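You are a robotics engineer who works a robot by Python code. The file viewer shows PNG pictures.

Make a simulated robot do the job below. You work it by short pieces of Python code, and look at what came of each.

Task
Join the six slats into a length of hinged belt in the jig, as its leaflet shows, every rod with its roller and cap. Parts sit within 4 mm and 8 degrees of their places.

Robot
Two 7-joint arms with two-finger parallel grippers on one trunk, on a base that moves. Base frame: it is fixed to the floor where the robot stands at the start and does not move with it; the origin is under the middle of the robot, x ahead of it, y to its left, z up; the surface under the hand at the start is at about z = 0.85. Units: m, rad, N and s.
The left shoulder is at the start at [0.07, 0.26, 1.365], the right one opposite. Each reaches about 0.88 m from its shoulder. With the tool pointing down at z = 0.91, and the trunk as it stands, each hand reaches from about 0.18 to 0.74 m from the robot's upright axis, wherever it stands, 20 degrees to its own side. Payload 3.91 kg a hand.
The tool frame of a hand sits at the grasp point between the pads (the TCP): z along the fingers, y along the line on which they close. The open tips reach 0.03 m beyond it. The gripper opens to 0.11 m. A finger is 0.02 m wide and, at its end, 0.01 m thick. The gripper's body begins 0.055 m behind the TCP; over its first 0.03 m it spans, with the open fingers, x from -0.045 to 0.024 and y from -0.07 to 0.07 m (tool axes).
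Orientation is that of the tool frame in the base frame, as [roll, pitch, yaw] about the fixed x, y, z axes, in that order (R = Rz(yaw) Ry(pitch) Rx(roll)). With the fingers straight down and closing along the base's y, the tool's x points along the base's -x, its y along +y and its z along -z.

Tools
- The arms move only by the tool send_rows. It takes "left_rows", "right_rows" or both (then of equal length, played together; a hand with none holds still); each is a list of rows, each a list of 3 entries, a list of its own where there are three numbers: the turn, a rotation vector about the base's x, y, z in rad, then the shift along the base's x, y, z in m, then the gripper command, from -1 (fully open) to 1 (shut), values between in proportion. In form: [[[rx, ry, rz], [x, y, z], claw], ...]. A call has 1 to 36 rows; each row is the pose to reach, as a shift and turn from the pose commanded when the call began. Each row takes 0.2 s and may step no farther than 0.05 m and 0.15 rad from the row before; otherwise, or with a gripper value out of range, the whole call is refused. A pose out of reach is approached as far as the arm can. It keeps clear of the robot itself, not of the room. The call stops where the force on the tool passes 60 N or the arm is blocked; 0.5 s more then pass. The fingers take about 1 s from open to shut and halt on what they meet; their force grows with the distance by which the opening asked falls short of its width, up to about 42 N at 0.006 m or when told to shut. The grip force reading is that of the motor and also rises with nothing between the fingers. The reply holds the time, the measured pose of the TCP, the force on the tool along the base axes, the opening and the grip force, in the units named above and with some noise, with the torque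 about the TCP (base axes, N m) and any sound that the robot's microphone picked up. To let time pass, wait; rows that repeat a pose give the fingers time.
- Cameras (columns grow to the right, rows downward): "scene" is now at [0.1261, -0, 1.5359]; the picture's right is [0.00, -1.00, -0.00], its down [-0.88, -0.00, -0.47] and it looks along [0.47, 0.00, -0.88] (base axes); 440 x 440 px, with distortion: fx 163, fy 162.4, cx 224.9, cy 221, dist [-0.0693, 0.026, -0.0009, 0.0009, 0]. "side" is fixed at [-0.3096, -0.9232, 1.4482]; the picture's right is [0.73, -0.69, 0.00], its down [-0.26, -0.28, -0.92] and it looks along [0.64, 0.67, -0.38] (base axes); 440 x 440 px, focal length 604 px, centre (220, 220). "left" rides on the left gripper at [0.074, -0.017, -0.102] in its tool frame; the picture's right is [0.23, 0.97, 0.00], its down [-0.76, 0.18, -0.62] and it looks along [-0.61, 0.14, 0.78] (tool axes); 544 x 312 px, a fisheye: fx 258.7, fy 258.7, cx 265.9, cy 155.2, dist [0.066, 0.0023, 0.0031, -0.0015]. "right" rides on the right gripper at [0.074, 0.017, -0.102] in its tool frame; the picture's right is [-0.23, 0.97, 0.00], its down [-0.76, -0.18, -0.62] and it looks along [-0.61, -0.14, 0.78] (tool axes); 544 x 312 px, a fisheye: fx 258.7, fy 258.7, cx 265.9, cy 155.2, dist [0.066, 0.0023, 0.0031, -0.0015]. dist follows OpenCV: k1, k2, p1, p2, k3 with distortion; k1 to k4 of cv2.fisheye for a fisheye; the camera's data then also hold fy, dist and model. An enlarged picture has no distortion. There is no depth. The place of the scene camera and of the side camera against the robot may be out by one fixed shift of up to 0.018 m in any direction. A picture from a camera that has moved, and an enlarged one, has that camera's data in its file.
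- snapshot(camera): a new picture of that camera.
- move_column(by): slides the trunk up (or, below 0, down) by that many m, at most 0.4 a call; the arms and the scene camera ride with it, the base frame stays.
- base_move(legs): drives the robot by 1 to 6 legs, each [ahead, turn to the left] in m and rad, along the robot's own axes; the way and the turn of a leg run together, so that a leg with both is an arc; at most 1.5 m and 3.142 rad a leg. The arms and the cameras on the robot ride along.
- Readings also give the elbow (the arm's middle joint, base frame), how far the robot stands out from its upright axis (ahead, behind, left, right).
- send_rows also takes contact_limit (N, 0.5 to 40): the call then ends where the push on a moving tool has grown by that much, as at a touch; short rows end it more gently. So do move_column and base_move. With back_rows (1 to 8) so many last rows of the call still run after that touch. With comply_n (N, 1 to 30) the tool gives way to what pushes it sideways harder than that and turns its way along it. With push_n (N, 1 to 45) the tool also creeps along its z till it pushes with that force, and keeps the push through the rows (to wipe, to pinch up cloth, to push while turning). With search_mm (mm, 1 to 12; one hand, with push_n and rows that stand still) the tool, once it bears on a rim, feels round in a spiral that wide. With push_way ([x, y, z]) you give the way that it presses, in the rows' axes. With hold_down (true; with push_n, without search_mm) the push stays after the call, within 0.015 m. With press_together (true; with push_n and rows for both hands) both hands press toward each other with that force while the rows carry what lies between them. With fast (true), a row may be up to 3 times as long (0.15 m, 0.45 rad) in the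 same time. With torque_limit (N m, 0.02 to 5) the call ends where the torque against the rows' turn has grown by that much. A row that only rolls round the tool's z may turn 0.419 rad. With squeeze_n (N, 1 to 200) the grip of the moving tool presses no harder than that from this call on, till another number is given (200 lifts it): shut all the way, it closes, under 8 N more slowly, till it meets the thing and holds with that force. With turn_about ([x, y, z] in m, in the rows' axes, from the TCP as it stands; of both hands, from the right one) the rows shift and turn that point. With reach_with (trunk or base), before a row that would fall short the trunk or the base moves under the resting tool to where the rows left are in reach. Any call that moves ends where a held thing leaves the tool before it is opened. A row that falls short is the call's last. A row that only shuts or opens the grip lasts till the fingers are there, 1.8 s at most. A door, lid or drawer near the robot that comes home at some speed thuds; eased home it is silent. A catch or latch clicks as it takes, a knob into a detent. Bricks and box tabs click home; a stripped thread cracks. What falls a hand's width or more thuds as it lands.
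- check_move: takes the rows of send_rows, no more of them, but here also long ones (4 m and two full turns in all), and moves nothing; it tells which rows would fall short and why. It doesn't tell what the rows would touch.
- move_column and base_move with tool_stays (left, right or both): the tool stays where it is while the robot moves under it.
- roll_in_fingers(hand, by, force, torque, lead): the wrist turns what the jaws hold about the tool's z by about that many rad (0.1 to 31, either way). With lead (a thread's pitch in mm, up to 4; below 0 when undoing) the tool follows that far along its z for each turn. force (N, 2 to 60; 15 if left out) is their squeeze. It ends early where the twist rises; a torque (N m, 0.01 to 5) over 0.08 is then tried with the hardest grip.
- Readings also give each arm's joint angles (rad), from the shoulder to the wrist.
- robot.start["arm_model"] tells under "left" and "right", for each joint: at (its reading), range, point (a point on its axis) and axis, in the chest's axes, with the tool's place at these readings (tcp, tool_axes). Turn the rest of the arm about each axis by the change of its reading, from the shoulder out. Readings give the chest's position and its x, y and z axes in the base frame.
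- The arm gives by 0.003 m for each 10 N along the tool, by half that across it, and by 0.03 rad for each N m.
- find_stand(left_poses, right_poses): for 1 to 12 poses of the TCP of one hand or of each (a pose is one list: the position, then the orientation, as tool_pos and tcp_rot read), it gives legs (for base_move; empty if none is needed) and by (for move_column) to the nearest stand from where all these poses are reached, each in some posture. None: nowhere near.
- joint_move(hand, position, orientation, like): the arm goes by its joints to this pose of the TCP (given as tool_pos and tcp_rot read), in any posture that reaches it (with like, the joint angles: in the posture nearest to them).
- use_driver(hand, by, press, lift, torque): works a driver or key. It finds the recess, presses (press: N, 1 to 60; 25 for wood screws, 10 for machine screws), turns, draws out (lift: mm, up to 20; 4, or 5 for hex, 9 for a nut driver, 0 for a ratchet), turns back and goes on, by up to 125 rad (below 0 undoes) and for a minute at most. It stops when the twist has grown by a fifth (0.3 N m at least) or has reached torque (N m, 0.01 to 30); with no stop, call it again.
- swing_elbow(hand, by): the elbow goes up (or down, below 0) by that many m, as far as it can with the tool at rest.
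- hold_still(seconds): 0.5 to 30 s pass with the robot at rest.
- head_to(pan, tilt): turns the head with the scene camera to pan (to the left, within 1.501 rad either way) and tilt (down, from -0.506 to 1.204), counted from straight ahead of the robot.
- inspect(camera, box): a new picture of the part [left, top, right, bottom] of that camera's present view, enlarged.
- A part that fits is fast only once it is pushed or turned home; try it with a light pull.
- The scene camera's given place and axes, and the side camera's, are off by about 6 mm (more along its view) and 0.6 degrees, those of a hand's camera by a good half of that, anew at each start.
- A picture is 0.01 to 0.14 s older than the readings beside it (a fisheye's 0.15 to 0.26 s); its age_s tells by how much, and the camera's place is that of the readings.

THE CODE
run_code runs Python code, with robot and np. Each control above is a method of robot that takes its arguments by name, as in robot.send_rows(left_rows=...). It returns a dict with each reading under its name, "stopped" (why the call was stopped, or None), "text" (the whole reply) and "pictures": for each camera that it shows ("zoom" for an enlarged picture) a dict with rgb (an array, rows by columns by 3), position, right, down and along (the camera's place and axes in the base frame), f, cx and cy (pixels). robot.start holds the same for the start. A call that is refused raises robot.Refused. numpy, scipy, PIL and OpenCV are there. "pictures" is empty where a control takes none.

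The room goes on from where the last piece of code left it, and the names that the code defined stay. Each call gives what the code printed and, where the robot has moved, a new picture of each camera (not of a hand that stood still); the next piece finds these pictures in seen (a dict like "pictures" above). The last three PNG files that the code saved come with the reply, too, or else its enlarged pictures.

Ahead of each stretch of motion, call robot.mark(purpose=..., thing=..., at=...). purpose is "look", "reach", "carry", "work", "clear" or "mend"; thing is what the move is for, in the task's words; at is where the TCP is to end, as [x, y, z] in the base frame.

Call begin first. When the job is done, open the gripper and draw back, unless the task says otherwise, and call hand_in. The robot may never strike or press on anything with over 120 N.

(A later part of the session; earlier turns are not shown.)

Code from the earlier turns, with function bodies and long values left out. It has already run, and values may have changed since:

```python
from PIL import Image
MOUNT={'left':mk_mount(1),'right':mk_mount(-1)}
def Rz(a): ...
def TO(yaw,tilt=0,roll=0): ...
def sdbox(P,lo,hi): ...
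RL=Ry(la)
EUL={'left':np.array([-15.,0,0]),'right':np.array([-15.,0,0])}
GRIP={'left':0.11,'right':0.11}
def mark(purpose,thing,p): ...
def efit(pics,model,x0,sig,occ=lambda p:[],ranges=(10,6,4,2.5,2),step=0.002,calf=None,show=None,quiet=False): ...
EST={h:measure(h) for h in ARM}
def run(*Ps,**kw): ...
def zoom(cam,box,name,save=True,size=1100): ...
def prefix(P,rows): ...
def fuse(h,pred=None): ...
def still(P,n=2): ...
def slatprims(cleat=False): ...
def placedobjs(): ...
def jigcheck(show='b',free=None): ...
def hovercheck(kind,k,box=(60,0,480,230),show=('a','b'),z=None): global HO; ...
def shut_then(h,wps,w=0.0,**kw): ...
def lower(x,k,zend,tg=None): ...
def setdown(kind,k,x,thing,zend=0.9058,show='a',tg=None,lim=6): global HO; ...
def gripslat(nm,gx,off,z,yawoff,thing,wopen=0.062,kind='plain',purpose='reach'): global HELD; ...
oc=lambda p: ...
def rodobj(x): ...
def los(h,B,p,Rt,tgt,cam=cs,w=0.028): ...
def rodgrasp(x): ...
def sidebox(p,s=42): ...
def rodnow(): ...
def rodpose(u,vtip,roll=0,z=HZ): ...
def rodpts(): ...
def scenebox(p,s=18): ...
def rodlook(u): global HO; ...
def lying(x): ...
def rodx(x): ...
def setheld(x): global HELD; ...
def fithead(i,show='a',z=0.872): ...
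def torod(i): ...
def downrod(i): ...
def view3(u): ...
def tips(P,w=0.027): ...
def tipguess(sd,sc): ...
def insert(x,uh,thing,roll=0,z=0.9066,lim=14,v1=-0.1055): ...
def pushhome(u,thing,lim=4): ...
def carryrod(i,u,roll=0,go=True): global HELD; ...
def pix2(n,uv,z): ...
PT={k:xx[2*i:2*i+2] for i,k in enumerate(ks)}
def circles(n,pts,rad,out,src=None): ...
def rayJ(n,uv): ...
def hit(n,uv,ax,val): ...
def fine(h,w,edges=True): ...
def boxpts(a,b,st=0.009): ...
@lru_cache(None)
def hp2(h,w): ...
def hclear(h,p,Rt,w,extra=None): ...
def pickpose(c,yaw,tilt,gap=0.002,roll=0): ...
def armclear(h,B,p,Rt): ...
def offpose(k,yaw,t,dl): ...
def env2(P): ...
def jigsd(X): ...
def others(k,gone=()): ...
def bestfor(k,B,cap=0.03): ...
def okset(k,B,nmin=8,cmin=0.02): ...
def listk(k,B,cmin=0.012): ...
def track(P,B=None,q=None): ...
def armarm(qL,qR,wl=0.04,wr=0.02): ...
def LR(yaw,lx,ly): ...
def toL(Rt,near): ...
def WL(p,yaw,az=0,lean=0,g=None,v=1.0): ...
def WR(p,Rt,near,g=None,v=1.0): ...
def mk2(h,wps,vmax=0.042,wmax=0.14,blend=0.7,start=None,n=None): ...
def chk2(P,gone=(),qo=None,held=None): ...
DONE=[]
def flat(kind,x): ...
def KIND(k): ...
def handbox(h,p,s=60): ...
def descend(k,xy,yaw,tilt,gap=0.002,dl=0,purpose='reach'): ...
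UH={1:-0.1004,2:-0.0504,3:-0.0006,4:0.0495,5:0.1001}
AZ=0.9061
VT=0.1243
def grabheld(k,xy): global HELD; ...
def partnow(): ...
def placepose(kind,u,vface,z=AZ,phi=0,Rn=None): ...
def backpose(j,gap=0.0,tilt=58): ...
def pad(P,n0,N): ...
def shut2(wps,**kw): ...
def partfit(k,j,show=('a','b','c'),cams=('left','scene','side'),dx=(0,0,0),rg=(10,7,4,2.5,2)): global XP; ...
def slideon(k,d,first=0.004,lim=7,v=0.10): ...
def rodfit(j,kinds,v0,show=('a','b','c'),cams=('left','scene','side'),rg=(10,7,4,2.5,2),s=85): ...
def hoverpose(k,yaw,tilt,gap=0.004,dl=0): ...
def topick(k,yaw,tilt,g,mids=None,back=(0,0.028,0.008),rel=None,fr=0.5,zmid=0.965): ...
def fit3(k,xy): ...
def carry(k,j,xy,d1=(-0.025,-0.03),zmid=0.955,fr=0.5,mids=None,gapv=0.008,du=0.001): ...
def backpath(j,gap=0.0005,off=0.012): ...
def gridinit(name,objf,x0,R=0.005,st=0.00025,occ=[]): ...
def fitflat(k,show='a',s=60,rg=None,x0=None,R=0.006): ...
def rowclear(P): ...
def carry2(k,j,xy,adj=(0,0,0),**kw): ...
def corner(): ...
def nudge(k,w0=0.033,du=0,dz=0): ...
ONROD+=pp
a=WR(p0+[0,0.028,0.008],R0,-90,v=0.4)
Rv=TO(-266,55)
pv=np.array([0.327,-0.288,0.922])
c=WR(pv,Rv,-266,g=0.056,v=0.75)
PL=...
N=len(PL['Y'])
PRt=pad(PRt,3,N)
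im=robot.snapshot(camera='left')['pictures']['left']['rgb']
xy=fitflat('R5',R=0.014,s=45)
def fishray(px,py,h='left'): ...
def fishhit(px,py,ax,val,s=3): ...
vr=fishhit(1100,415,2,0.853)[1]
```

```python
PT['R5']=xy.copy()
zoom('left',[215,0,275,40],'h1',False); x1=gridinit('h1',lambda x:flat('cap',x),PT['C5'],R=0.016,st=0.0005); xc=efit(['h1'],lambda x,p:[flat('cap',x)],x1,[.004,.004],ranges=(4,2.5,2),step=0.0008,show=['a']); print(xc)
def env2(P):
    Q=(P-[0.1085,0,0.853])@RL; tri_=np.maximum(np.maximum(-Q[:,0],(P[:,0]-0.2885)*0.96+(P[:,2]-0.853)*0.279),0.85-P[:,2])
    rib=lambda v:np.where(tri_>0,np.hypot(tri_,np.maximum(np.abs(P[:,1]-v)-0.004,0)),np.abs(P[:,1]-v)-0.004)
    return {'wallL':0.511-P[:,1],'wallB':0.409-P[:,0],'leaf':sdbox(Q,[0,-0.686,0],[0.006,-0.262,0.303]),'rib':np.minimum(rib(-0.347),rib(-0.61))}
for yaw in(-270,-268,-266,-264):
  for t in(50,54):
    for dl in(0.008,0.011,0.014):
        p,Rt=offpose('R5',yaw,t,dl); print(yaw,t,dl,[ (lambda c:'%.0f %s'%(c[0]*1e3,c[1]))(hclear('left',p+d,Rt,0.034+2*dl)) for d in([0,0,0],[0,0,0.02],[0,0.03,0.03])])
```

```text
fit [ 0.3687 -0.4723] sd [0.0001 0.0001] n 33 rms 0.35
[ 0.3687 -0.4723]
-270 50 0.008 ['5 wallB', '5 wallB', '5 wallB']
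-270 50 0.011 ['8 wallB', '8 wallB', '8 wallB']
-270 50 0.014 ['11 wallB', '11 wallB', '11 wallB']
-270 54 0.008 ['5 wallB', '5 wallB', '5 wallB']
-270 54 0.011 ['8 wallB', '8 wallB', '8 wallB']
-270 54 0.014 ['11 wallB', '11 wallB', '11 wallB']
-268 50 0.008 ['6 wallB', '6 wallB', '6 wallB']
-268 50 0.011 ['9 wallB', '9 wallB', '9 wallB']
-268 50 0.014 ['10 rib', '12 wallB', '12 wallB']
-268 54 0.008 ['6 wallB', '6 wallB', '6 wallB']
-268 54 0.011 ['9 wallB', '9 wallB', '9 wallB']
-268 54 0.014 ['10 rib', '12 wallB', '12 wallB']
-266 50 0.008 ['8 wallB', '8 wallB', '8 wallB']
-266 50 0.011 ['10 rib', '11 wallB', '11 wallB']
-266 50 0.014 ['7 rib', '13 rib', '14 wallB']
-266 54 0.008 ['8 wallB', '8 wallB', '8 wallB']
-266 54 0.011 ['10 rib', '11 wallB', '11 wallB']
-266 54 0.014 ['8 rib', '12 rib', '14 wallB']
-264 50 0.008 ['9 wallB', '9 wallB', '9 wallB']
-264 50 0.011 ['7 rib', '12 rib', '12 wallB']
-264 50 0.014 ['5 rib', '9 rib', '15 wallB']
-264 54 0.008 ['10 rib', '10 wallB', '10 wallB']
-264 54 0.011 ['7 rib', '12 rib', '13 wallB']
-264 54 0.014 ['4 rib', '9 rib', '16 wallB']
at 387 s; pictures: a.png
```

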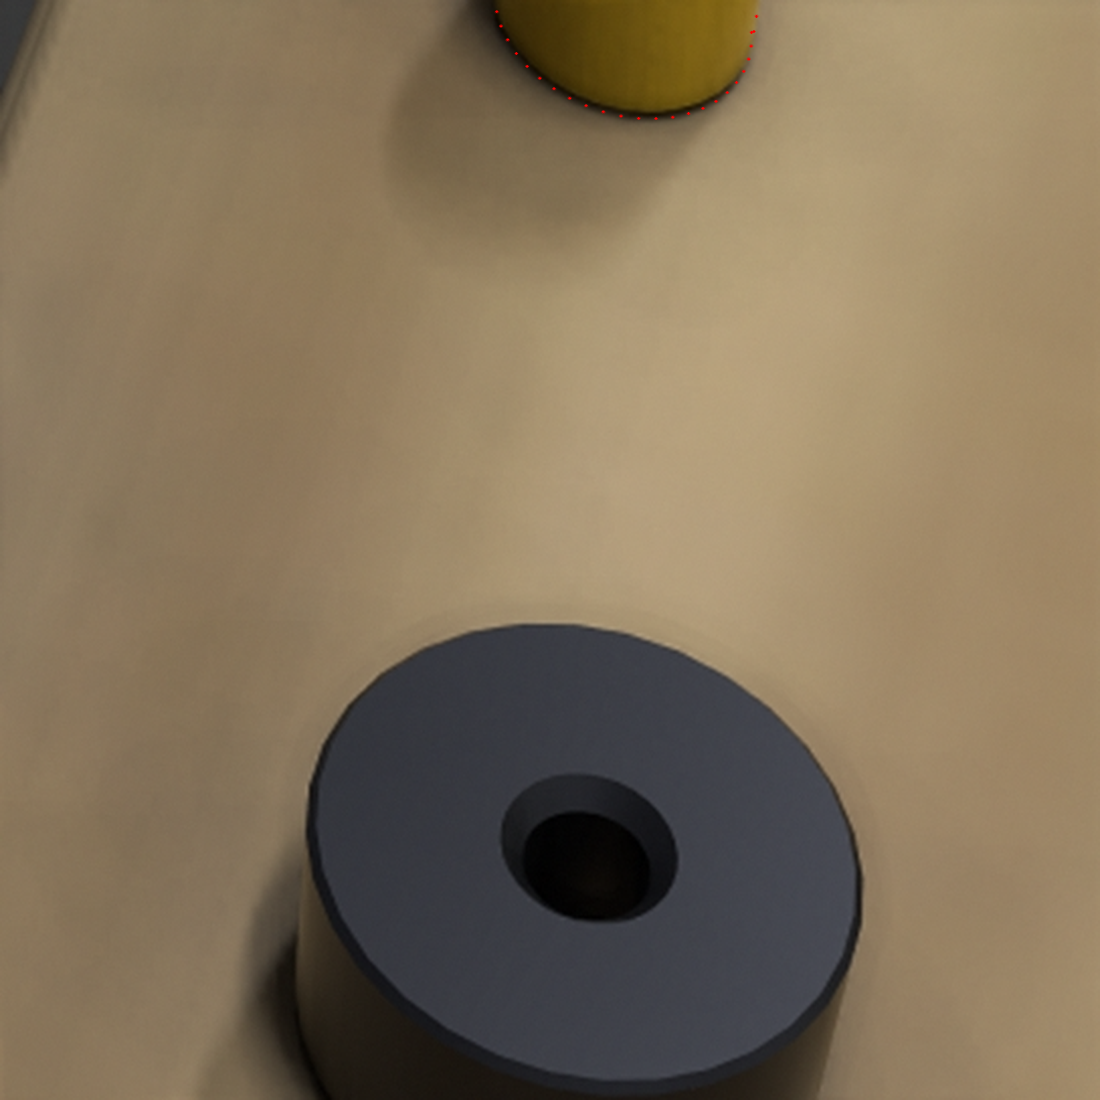

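```python
PT['C5']=xc.copy(); yaw,t,dl=-265.5,50,0.0102
p,Rt=pickpose(PT['R5'],yaw,t,0.0035); p=p+dl*Rt[:,1]*np.sign(-Rt[0,1])
P=still(mk2('left',[WR(p+[-0.004,0.05,0.034],Rt,yaw,g=0.057,v=0.3),WR(p+[-0.0005,0.006,0.016],Rt,yaw,v=0.2),WR(p,Rt,yaw,v=0.12)],blend=0.5),1); rowclear(P); q=chk2(P,gone=DONE+['R5'])
```

```text
['24 rib', '21 rib', '19 rib', '17 wallB', '14 wallB', '13 wallB', '13 wallB', '12 wallB', '11 wallB', '11 wallB', '10 wallB', '10 wallB', '10 wallB', '10 wallB', '10 wallB', '10 wallB']
left rows 16 nmin 25 12 hand 10.2 wallB 14 arm 17 wallB 10 arms 173 j7 -2.34..-2.28 | every row is in reach
at 387 s; pictures: scene, side
```

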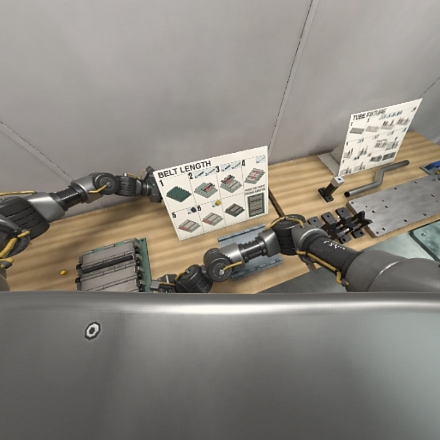

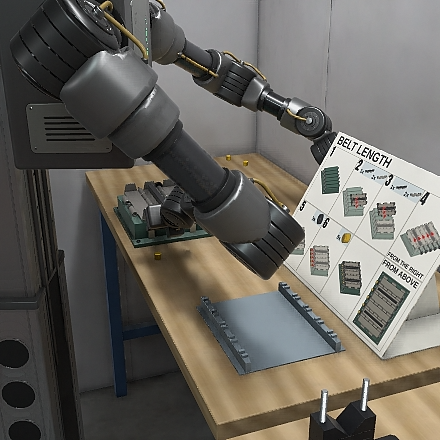

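```python
def grasprep(k,x):
    t,Rt=EST['left']; c=corner(); yaw=EUL['left'][0]; al=((c[:2]-x)@Rz(np.radians(yaw))[:2,0])*-1e3; ac=((c[:2]-x)@Rz(np.radians(yaw))[:2,1])*1e3
    print('corner-axis mm: along %.1f across %.1f height %.1f'%(al,ac,(c[2]-0.85)*1e3))
mark('reach','roller 5',p); r=run(P,contact_limit=4)
xy=fitflat('R5'); grasprep('R5',xy); x3=fit3('R5',xy); xc=fitflat('C5',show='b',s=40)
```

```text
t=391.9 stop: None F [-0.3 -0.   0.8] T [0.   0.   0.01] w 0.0566 gf 0.1 q [ 0.96  0.49 -1.38  1.06 -0.55  0.22 -2.35] elb [ 0.168 -0.04   1.153] zc 1.348 []
  at [ 0.3464 -0.3883  0.8818] [-265.92   50.19   -0.55] innov [ 1.5  1.4  1.1 -0.2 -0.4 -0. ] to go mm [-1.5 -1.4 -1.1]
fit [ 0.3563 -0.4032] sd [0. 0.] n 221 rms 0.50
R5 hand cam [ 0.3563 -0.4032] before [ 0.3564 -0.4052]
corner-axis mm: along 0.9 across 8.4 height 4.7
fit [ 0.3562 -0.4034 -0.0009] sd [0.     0.0001 0.0002] n 222 rms 0.41
3d fit [ 0.3562 -0.4034 -0.0009] corner over bench mm 5.5
fit [ 0.3687 -0.4693] sd [0. 0.] n 153 rms 0.41
C5 hand cam [ 0.3687 -0.4693] before [ 0.3687 -0.4723]
at 392 s; pictures: scene, left, side, a.png, b.png
```

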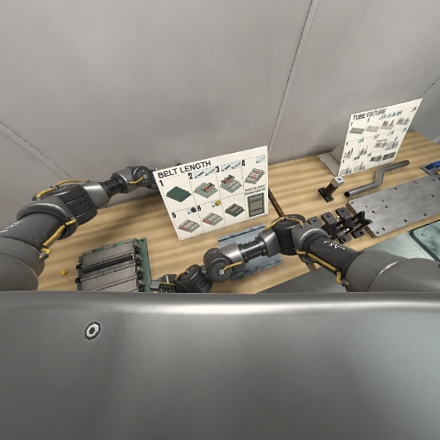

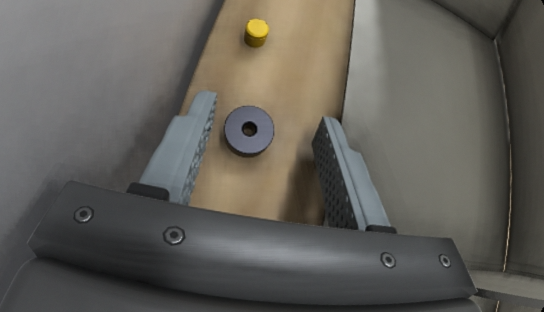

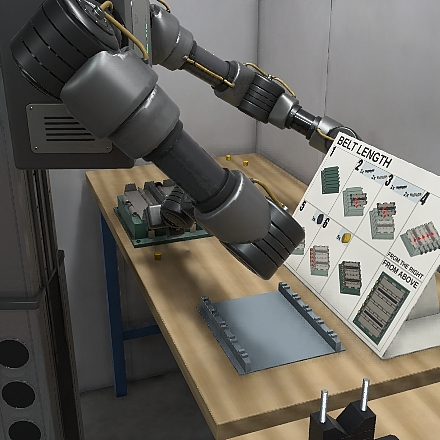

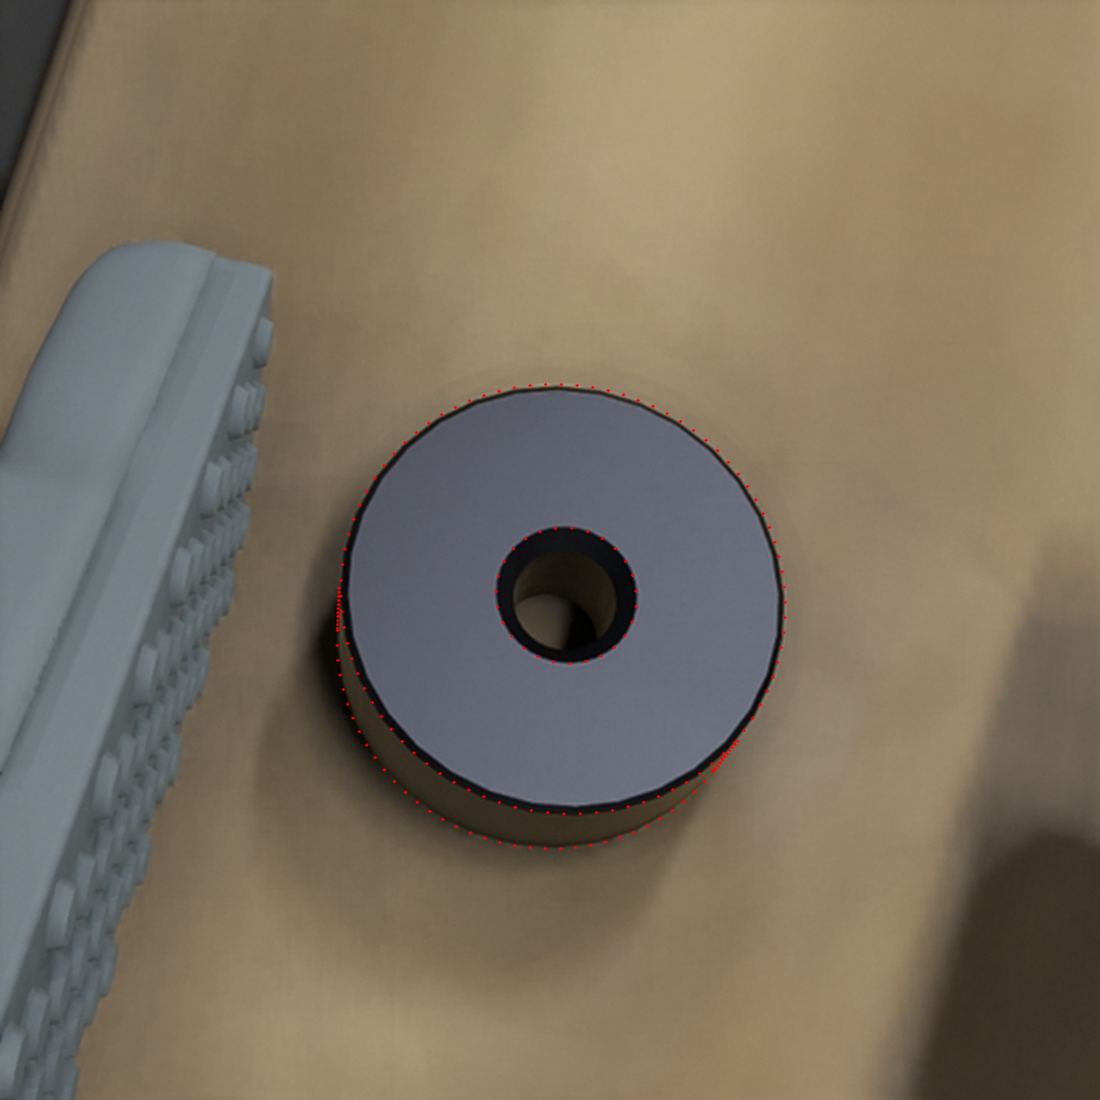

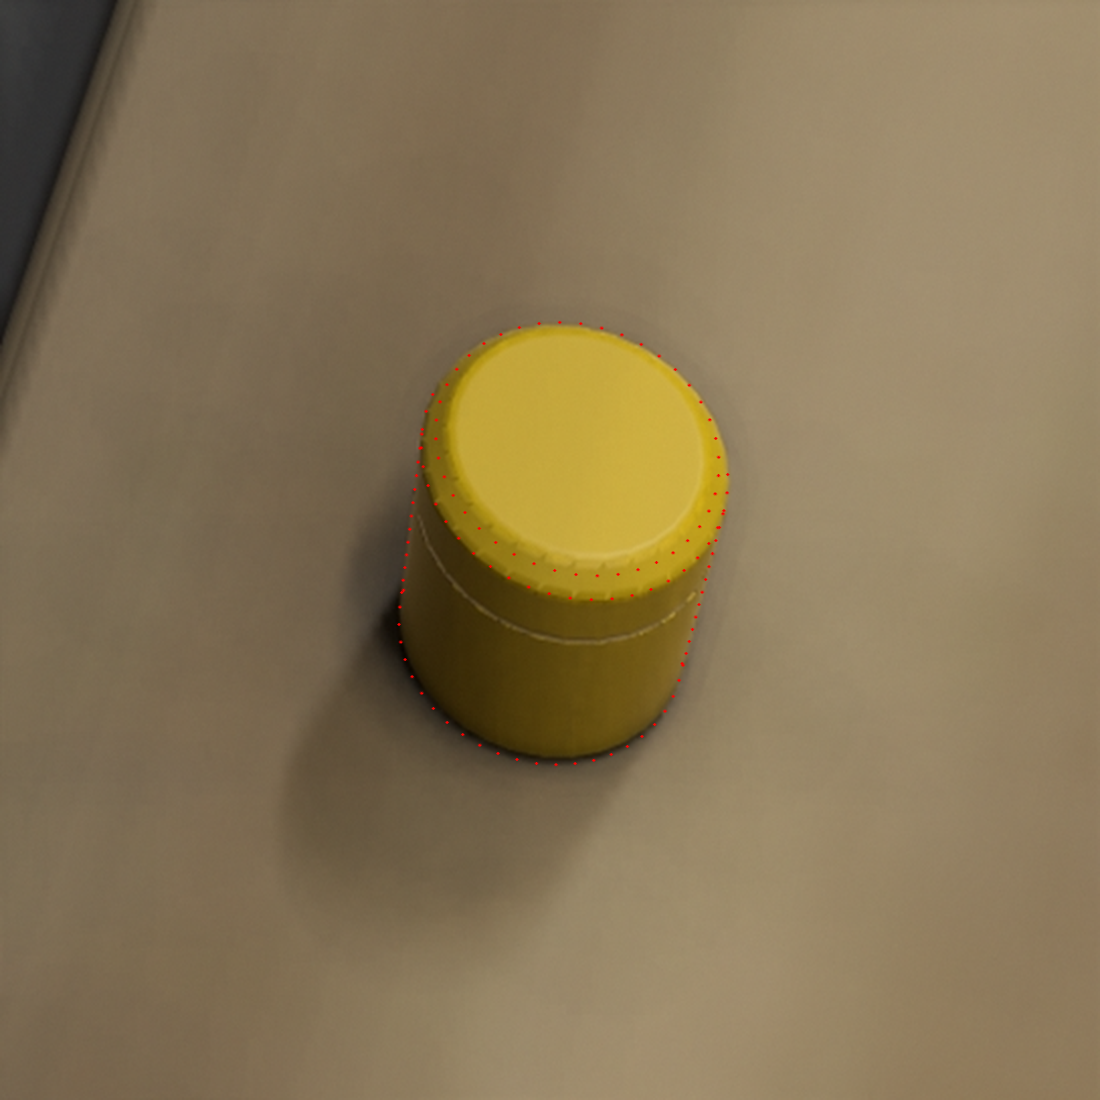

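```python
PT['C5']=xc.copy()
def carryout(k,j,xy,adj,exitw,du=0.0015,dz=0.001,gapv=0.008):
    p0,R0=EST['left']; EST['left']=(p0+np.array(adj),R0)
    try:
        grabheld(k,xy); p1=EST['left'][0]; pp_,Rp=placepose(KIND(k),UH[j]+du,VT+gapv,AZ+dz)
        wps=exitw(p1,R0)+[WL([0.29,-0.15,0.965],-246,100,53),WL([0.20,0.05,1.0],-198,95,50),WL([0.02,0.19,0.985],-130,85,44),WR(pp_+[0,0.022,0.01],Rp,-90,v=0.9),WR(pp_,Rp,-90,v=0.3)]
        P=still(shut2(wps),2)
    finally: EST['left']=(p0,R0)
    P['p0']=p0; y=P['Y'][0].copy(); y[6]=GRIP['left']; y2=y.copy(); y2[6]=0.036 if KIND(k)=='roller' else 0.03
    return prefix(P,[y,y2])
y0=EUL['left'][0]
PL=carryout('R5',1,xy,(-0.0005,0.0008,-0.002),lambda p1,R0:[WR(p1+[-0.003,0.006,0.033],R0,y0,v=0.45),WR(p1+[-0.012,0.075,0.045],R0,y0,v=0.4)])
print(len(PL['Y'])); rowclear(PL); q=chk2(PL,gone=DONE+['R5']); print(np.round(PL['Y'],3))
```

```text
held [-0.008   0.      0.0281] [ 0.7682  0.     -0.6402]
40
['9 wallB', '9 wallB', '9 wallB', '10 wallB', '11 wallB', '13 wallB', '15 wallB', '17 wallB', '19 wallB', '22 wallB', '30 wallB', '40 wallB', '50 wallB', '61 wallB', '69 wallB', '73 wallB', '78 wallB', '85 wallB', '93 wallB', '102 wallB', '115 wallB', '131 wallB', '136 table', '136 table', '133 table', '131 table', '131 table', '131 table', '132 table', '132 table', '127 table', '117 table', '108 table', '100 table', '94 table', '88 table', '84 table', '83 table', '83 table', '83 table']
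left rows 40 nmin 15 19 hand 9.6 wallB 0 arm 16 wallB 0 arms 173 j7 -2.36..0.10 | every row is in reach
[[   0.346   -0.387    0.88  -265.925   50.191   -0.55     0.057]
 [   0.346   -0.387    0.88  -265.925   50.191   -0.55     0.036]
 [   0.346   -0.387    0.88  -265.925   50.191   -0.55     0.   ]
 [   0.345   -0.386    0.885 -265.925   50.191   -0.55     0.   ]
 [   0.344   -0.383    0.899 -265.925   50.191   -0.55     0.   ]
 [   0.342   -0.376    0.911 -265.925   50.191   -0.55     0.   ]
 [   0.34    -0.362    0.916 -265.925   50.191   -0.55     0.   ]
 [   0.338   -0.346    0.919 -265.925   50.191   -0.55     0.   ]
 [   0.336   -0.33     0.922 -265.846   50.199   -0.501    0.   ]
 [   0.332   -0.31     0.926 -264.547   50.322    0.3      0.   ]
 [   0.325   -0.279    0.933 -260.104   50.676    3.074    0.   ]
 [   0.315   -0.242    0.942 -253.691   51.001    7.16     0.   ]
 [   0.305   -0.204    0.952 -246.958   51.093   11.544    0.   ]
 [   0.294   -0.166    0.961 -239.666   50.647   16.563    0.   ]
 [   0.281   -0.132    0.968 -230.73    48.622   23.297    0.   ]
 [   0.268   -0.1      0.974 -221.35    44.732   30.418    0.   ]
 [   0.254   -0.069    0.979 -213.116   39.857   36.235    0.   ]
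 [   0.24    -0.038    0.985 -206.073   34.434   40.669    0.   ]
 [   0.226   -0.007    0.99  -199.941   28.636   43.957    0.   ]
 [   0.211    0.023    0.995 -194.478   22.581   46.292    0.   ]
 [   0.196    0.049    0.998 -189.518   16.339   47.753    0.   ]
 [   0.177    0.068    0.998 -184.886    9.988   48.395    0.   ]
 [   0.158    0.083    0.996 -180.356    3.638   48.361    0.   ]
 [   0.138    0.098    0.995 -175.763   -2.633   47.723    0.   ]
 [   0.118    0.113    0.993 -170.977   -8.765   46.475    0.   ]
 [   0.099    0.129    0.992 -165.867  -14.693   44.584    0.   ]
 [   0.079    0.144    0.99  -160.3    -20.34    41.987    0.   ]
 [   0.06     0.159    0.988 -154.137  -25.612   38.609    0.   ]
 [   0.04     0.174    0.987 -147.229  -30.377   34.37     0.   ]
 [   0.02     0.185    0.983 -139.349  -34.3     29.358    0.   ]
 [  -0.003    0.188    0.975 -130.441  -37.058   23.938    0.   ]
 [  -0.026    0.188    0.965 -120.872  -38.881   18.244    0.   ]
 [  -0.05     0.187    0.955 -110.927  -39.948   12.296    0.   ]
 [  -0.073    0.185    0.945 -100.97   -40.268    6.374    0.   ]
 [  -0.091    0.182    0.936  -93.166  -40.026    1.816    0.   ]
 [  -0.098    0.174    0.929  -90.273  -39.829    0.156    0.   ]
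 [  -0.099    0.166    0.925  -90.     -39.808   -0.       0.   ]
 [  -0.099    0.162    0.924  -90.     -39.808   -0.       0.   ]
 [  -0.099    0.162    0.924  -90.     -39.808   -0.       0.   ]
 [  -0.099    0.162    0.924  -90.     -39.808   -0.       0.   ]]
at 392 s; pictures: scene, side
```

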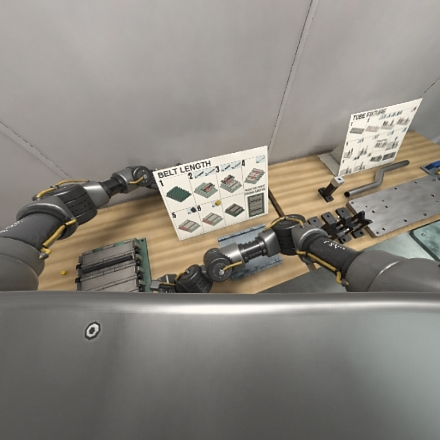

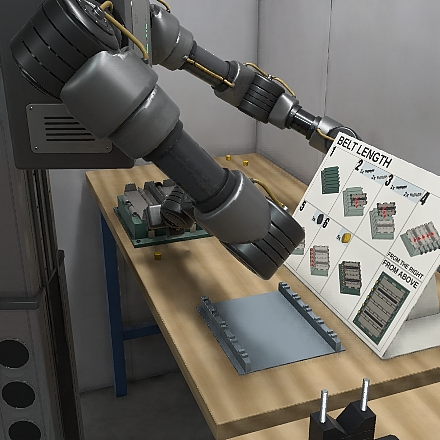

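```python
P=dict(h='left',p0=PL['p0'],R0=PL['R0'],Y=PL['Y'][:3].copy()); mark('reach','roller 5',P['Y'][-1,:3]); r=run(P)
c=corner(); xy=fitflat('R5',x0=c[:2],R=0.004); grasprep('R5',xy)
```

```text
t=393.2 stop: None F [-0.6  0.1  0.8] T [-0.03 -0.02  0.02] w 0.0263 gf 41.8 q [ 0.96  0.49 -1.39  1.05 -0.54  0.23 -2.36] elb [ 0.162 -0.04   1.152] zc 1.348 []
  at [ 0.3477 -0.3882  0.8798] [-265.98   50.42   -0.44] innov [ 1.8 -0.7  0.  -0.2  0.1 -0.1] to go mm [-1.8  0.7  0. ]
fit [ 0.349 -0.405] sd [0. 0.] n 157 rms 0.49
R5 hand cam [ 0.349 -0.405] before [ 0.3564 -0.4052]
corner-axis mm: along -0.3 across -0.1 height 2.7
at 393 s; pictures: scene, left, side, a.png
```

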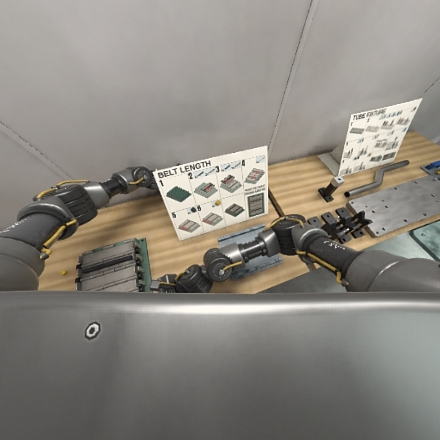

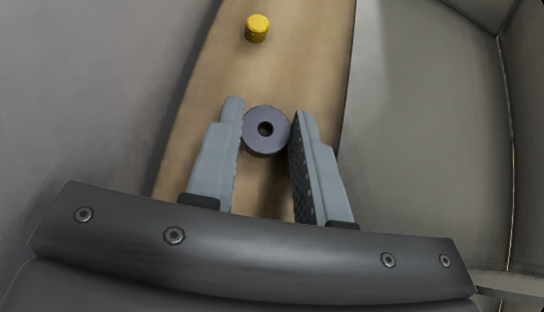

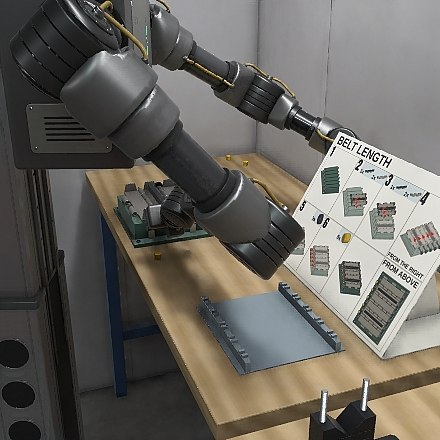

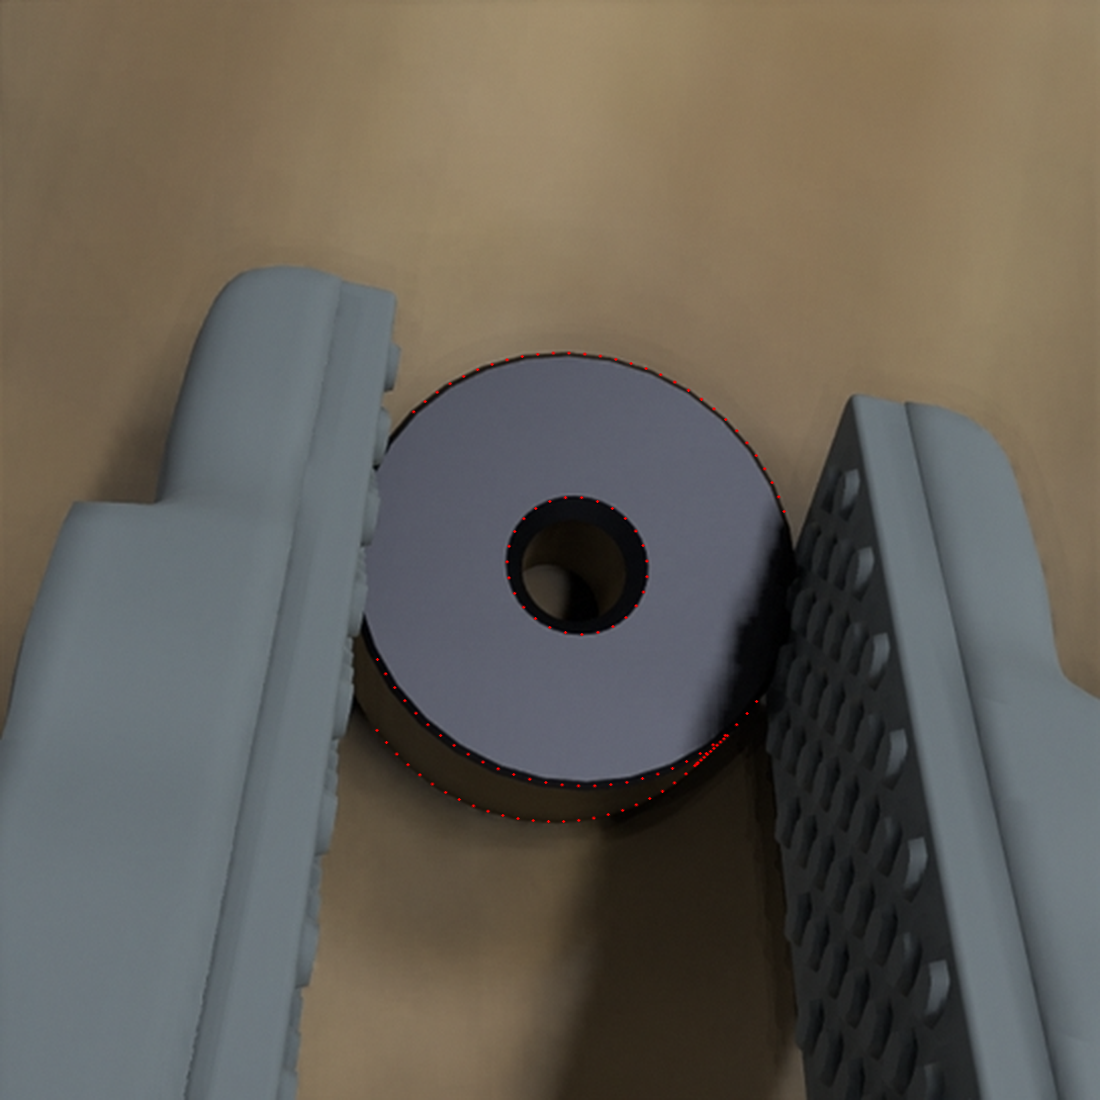

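```python
def outpath(k,j,xy,exitw,du=0.0015,dz=0.001,gapv=0.008):
    grabheld(k,xy); p1,R0=EST['left']; pp_,Rp=placepose(KIND(k),UH[j]+du,VT+gapv,AZ+dz)
    wps=exitw(p1,R0)+[WL([0.29,-0.15,0.965],-246,100,53),WL([0.20,0.05,1.0],-198,95,50),WL([0.02,0.19,0.985],-130,85,44),WR(pp_+[0,0.022,0.01],Rp,-90,v=0.9),WR(pp_,Rp,-90,v=0.3)]
    return mk2('left',wps)
y0=EUL['left'][0]
PL=outpath('R5',1,xy,lambda p1,R0:[WR(p1+[-0.004,0.006,0.033],R0,y0,v=0.45),WR(p1+[-0.013,0.075,0.045],R0,y0,v=0.4)]); print(len(PL['Y']))
PL=still(PL,max(1,min(2,36-len(PL['Y'])))); q=chk2(PL,gone=DONE+['R5'])
if len(PL['Y'])<=36:
    mark('carry','roller 5',PL['Y'][-1,:3]); r=run(PL)
    if not r['stopped']: x=partfit('R5',1,cams=('left','side'),show=('a','b'),dx=(-0.0015,0,-0.001))
```

```text
held [-0.0078  0.      0.0283] [ 0.7707  0.     -0.6371]
35
left rows 36 nmin 15 16 hand 8.4 wallB 0 arm 15 wallB 0 arms 175 j7 -2.35..0.10 | every row is in reach
 t=400.7 stop: None F [ 0.1 -0.1 -0.2] T [ 0.01  0.02 -0.03] w 0.0263 gf 42.1 q [ 0.53  1.74 -2.31  1.84  0.35  0.56  0.24] elb [-0.068  0.283  1.377] zc 1.3532 []
  at [-0.0996  0.161   0.9233] [-89.57 -39.82  -0.26] innov [-0.7 -1.1 -0.6 -0.2  0.2  0.3] to go mm [0.7 1.1 0.6]
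pred [-0.1011  0.1368  0.9056 -0.2641 -0.242 ]
rel [-0.102   0.1356  0.9067 -0.1422  2.8669 -0.1005 -0.0005] dcam {'left': [-2.8, 0.2, 0.4, -0.7, 0.4, -4.8], 'side': [0.6, -0.0, 1.8, 0.1, -0.3, 0.0]}
face v 0.1299  du -1.5 dz 0.6 mm
at 401 s; pictures: scene, left, side, a.png, b.png
```

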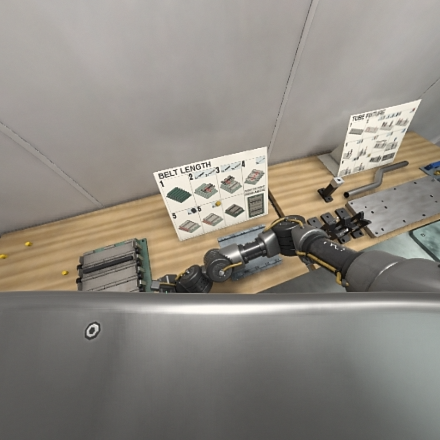

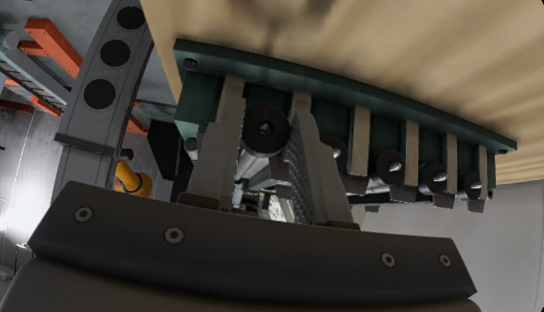

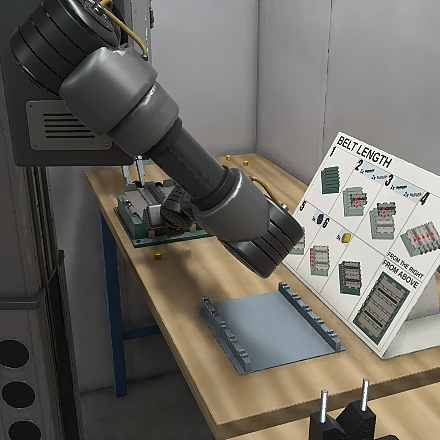

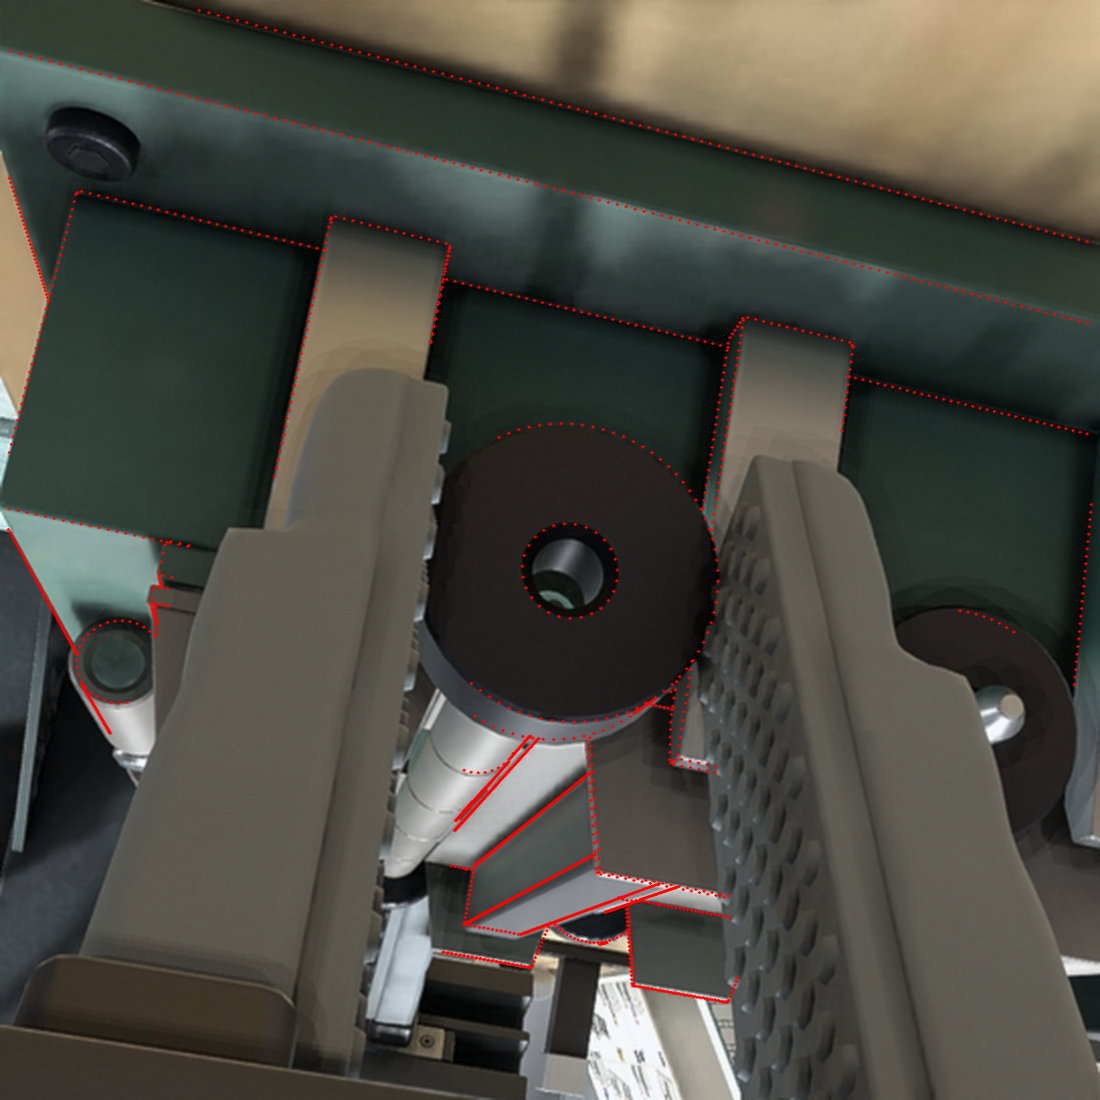

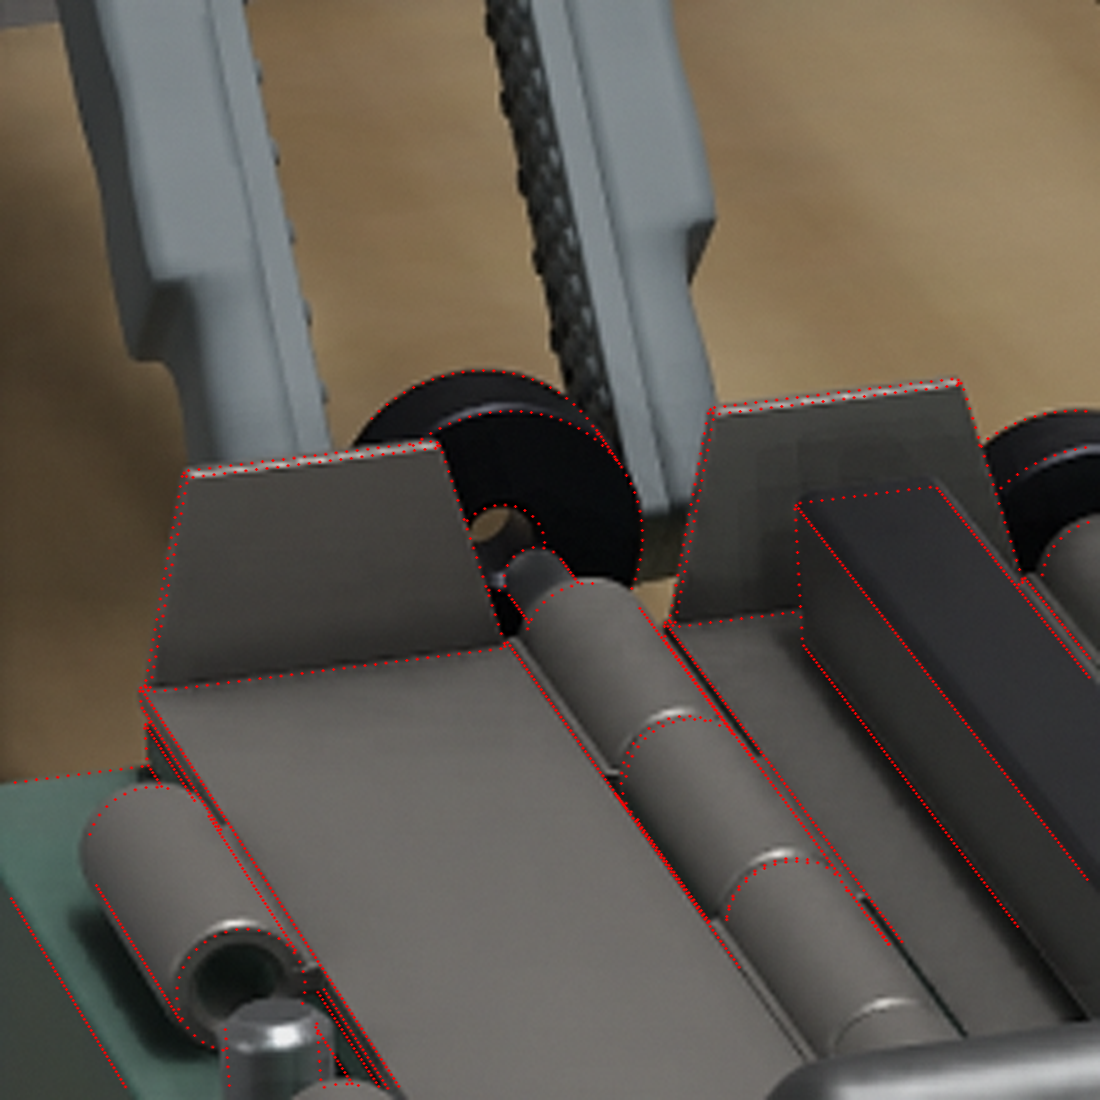

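```python
r=slideon('R5',[0.0015,-0.0192,-0.0008],first=0.002,lim=6,v=0.11); print(r['left_contact_force'],corner())
if not r['stopped'] and corner()[1]>0.1108:
    r=nudge('R5'); x,pp=rodfit(1,['roller'],[0.102],show=('a','b'),cams=('left','side'))
else: x=partfit('R5',1,cams=('left','side'),show=('a','b'))
```

```text
t=402.4 stop: None F [-1.1 -0.5 -0.1] T [ 0.03  0.   -0.03] w 0.0263 gf 41.7 q [ 0.44  1.74 -2.21  1.9   0.34  0.51  0.23] elb [-0.061  0.278  1.374] zc 1.3472 []
  at [-0.0989  0.1424  0.9226] [-89.57 -39.82  -0.32] innov [-0.8  0.6  0.1 -0.   0.  -0. ] to go mm [ 0.8 -0.6 -0.1]
[-1.2, 0.0, -0.1] [-0.0989  0.1153  0.9062]
back 0.0127 fin -0.0016 corner 0.1153
 t=406.1 stop: None F [-0.2 -0.4 -0.5] T [-0.03 -0.03  0.01] w 0.0132 gf 0.0 q [ 0.43  1.74 -2.21  1.9   0.35  0.51  0.23] elb [-0.062  0.279  1.373] zc 1.3471 []
  at [-0.0988  0.1417  0.9227] [-89.57 -39.82  -0.32] innov [ 0.1  0.9  0.1 -0.   0.   0. ] to go mm [-0.1 -0.9 -0.1]
rel [-0.1008  0.9059  0.1012] dcam {'left': [-2.4, 0.9, 1.6, 4.9, 2.0, 0.2], 'side': [0.7, -0.1, 1.5, 0.1, -0.3, 0.1]}
at 407 s; pictures: scene, left, side, a.png, b.png
```

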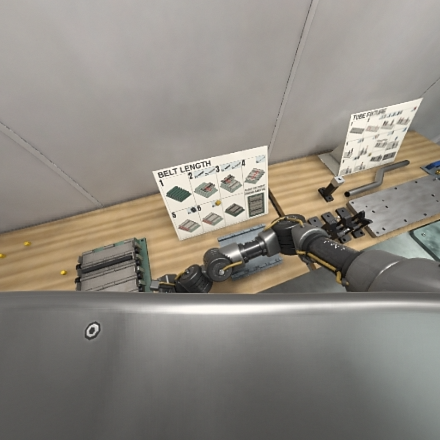

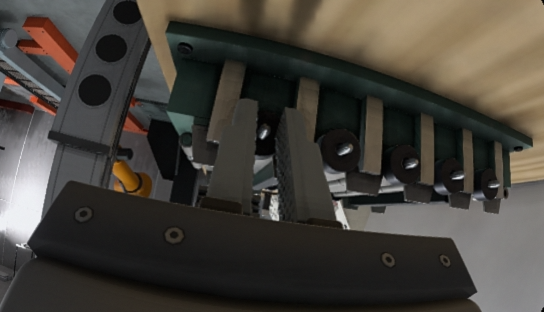

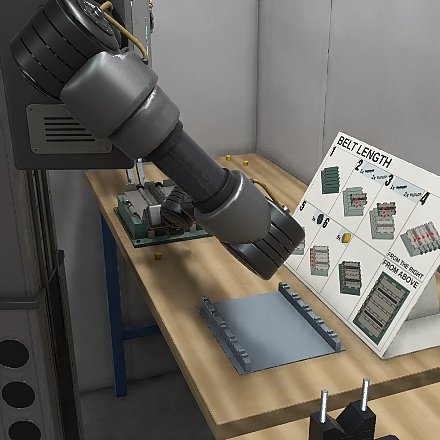

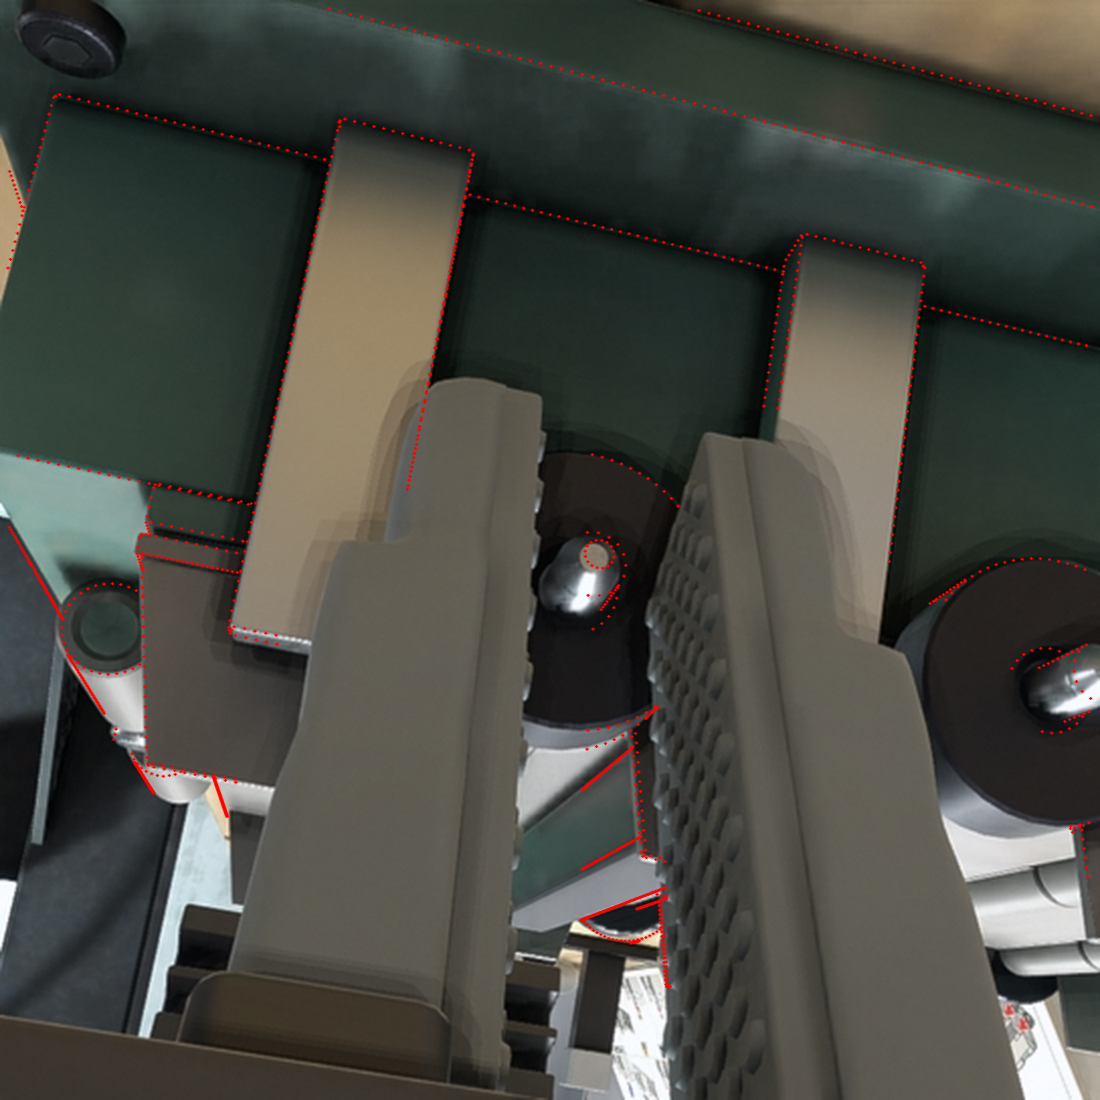

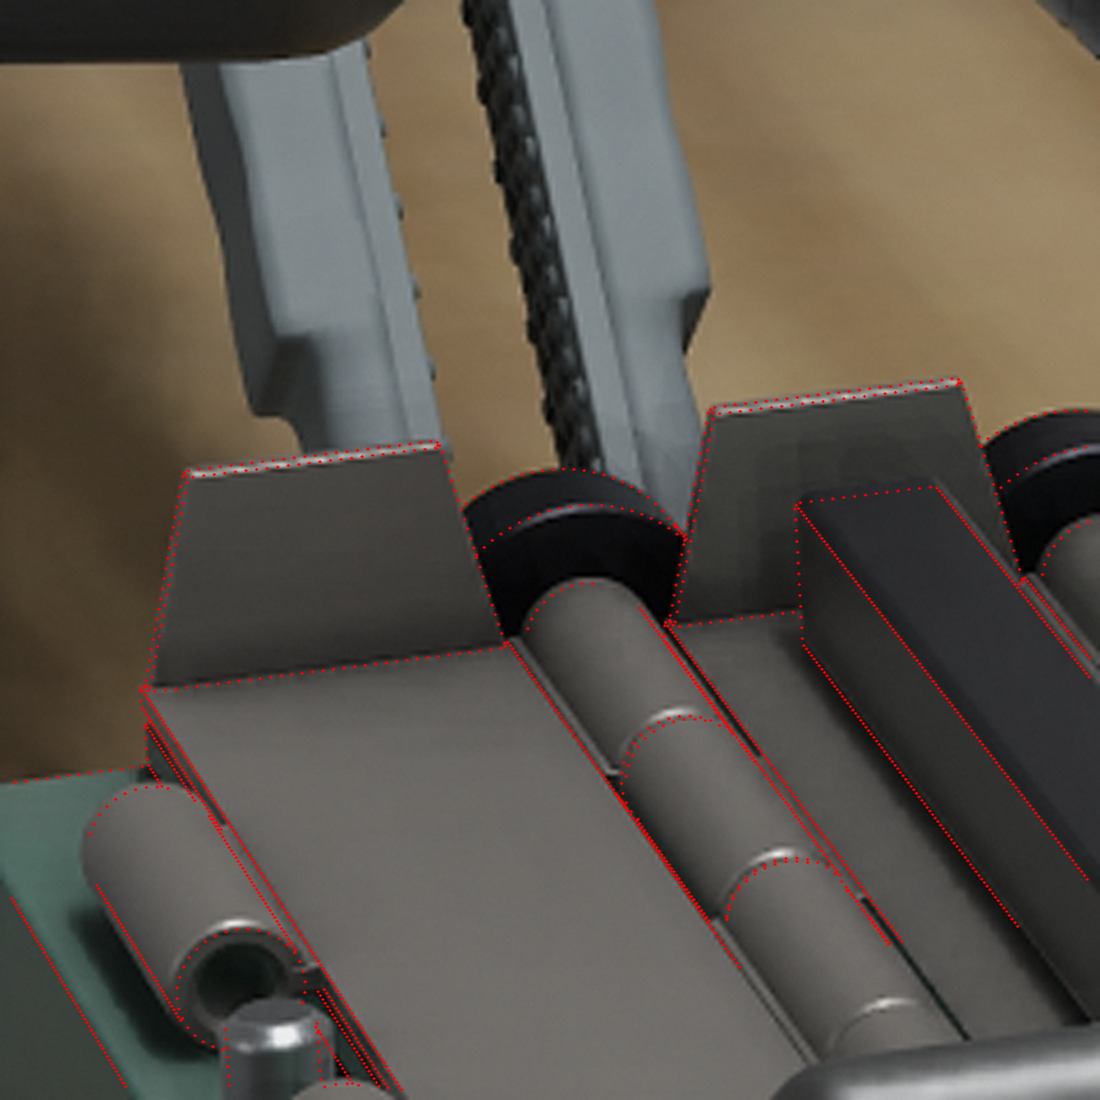

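```python
DONE.append('R5'); ONROD+=pp
zoom('scene',[170,195,270,240],'a')
for yaw,t in[(-180,45),(-195,45),(-210,45),(-225,45),(-210,40)]:
    P=topick('C2',yaw,t,0.026,zmid=0.955); print(yaw,t); q=chk2(P,gone=DONE+['C2'])
    p,Rt=pickpose(PT['C2'],yaw,t,0.003); P['Y']=np.vstack([P['Y'][:-1],np.r_[p,yaw,t,0,0.026]]); q=chk2(P,gone=DONE+['C2'])
```

```text
-180 45
left rows 22 nmin 4 19 hand 6.4 jig 0 arm 87 jig 19 arms 242 j7 -2.04..0.24 | every row is in reach
left rows 22 nmin 2 21 hand 6.4 jig 0 arm 57 jig 21 arms 242 j7 -2.17..0.24 | every row is in reach
-195 45
left rows 23 nmin 10 19 hand 6.5 jig 0 arm 112 jig 20 arms 242 j7 -2.10..0.24 | every row is in reach
left rows 23 nmin 5 22 hand 6.5 jig 0 arm 86 jig 22 arms 242 j7 -2.26..0.24 | every row is in reach
-210 45
left rows 24 nmin 18 20 hand 6.6 jig 0 arm 121 wallL 3 arms 242 j7 -2.20..0.24 | every row is in reach
left rows 24 nmin 10 23 hand 6.6 jig 0 arm 98 table 23 arms 242 j7 -2.42..0.24 | every row is in reach
-225 45
left rows 26 nmin 21 23 hand 6.4 jig 0 arm 95 wallL 23 arms 242 j7 -2.38..0.24 | every row is in reach
left rows 26 nmin 12 25 hand 6.4 jig 0 arm 95 wallL 23 arms 242 j7 -2.64..0.24 | every row is in reach
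-210 40
left rows 24 nmin 30 20 hand 6.6 jig 0 arm 121 wallL 3 arms 242 j7 -1.88..0.24 | every row is in reach
left rows 24 nmin 12 23 hand 6.6 jig 0 arm 111 table 23 arms 242 j7 -2.35..0.24 | every row is in reach
at 408 s; pictures: scene, side, a.png
```

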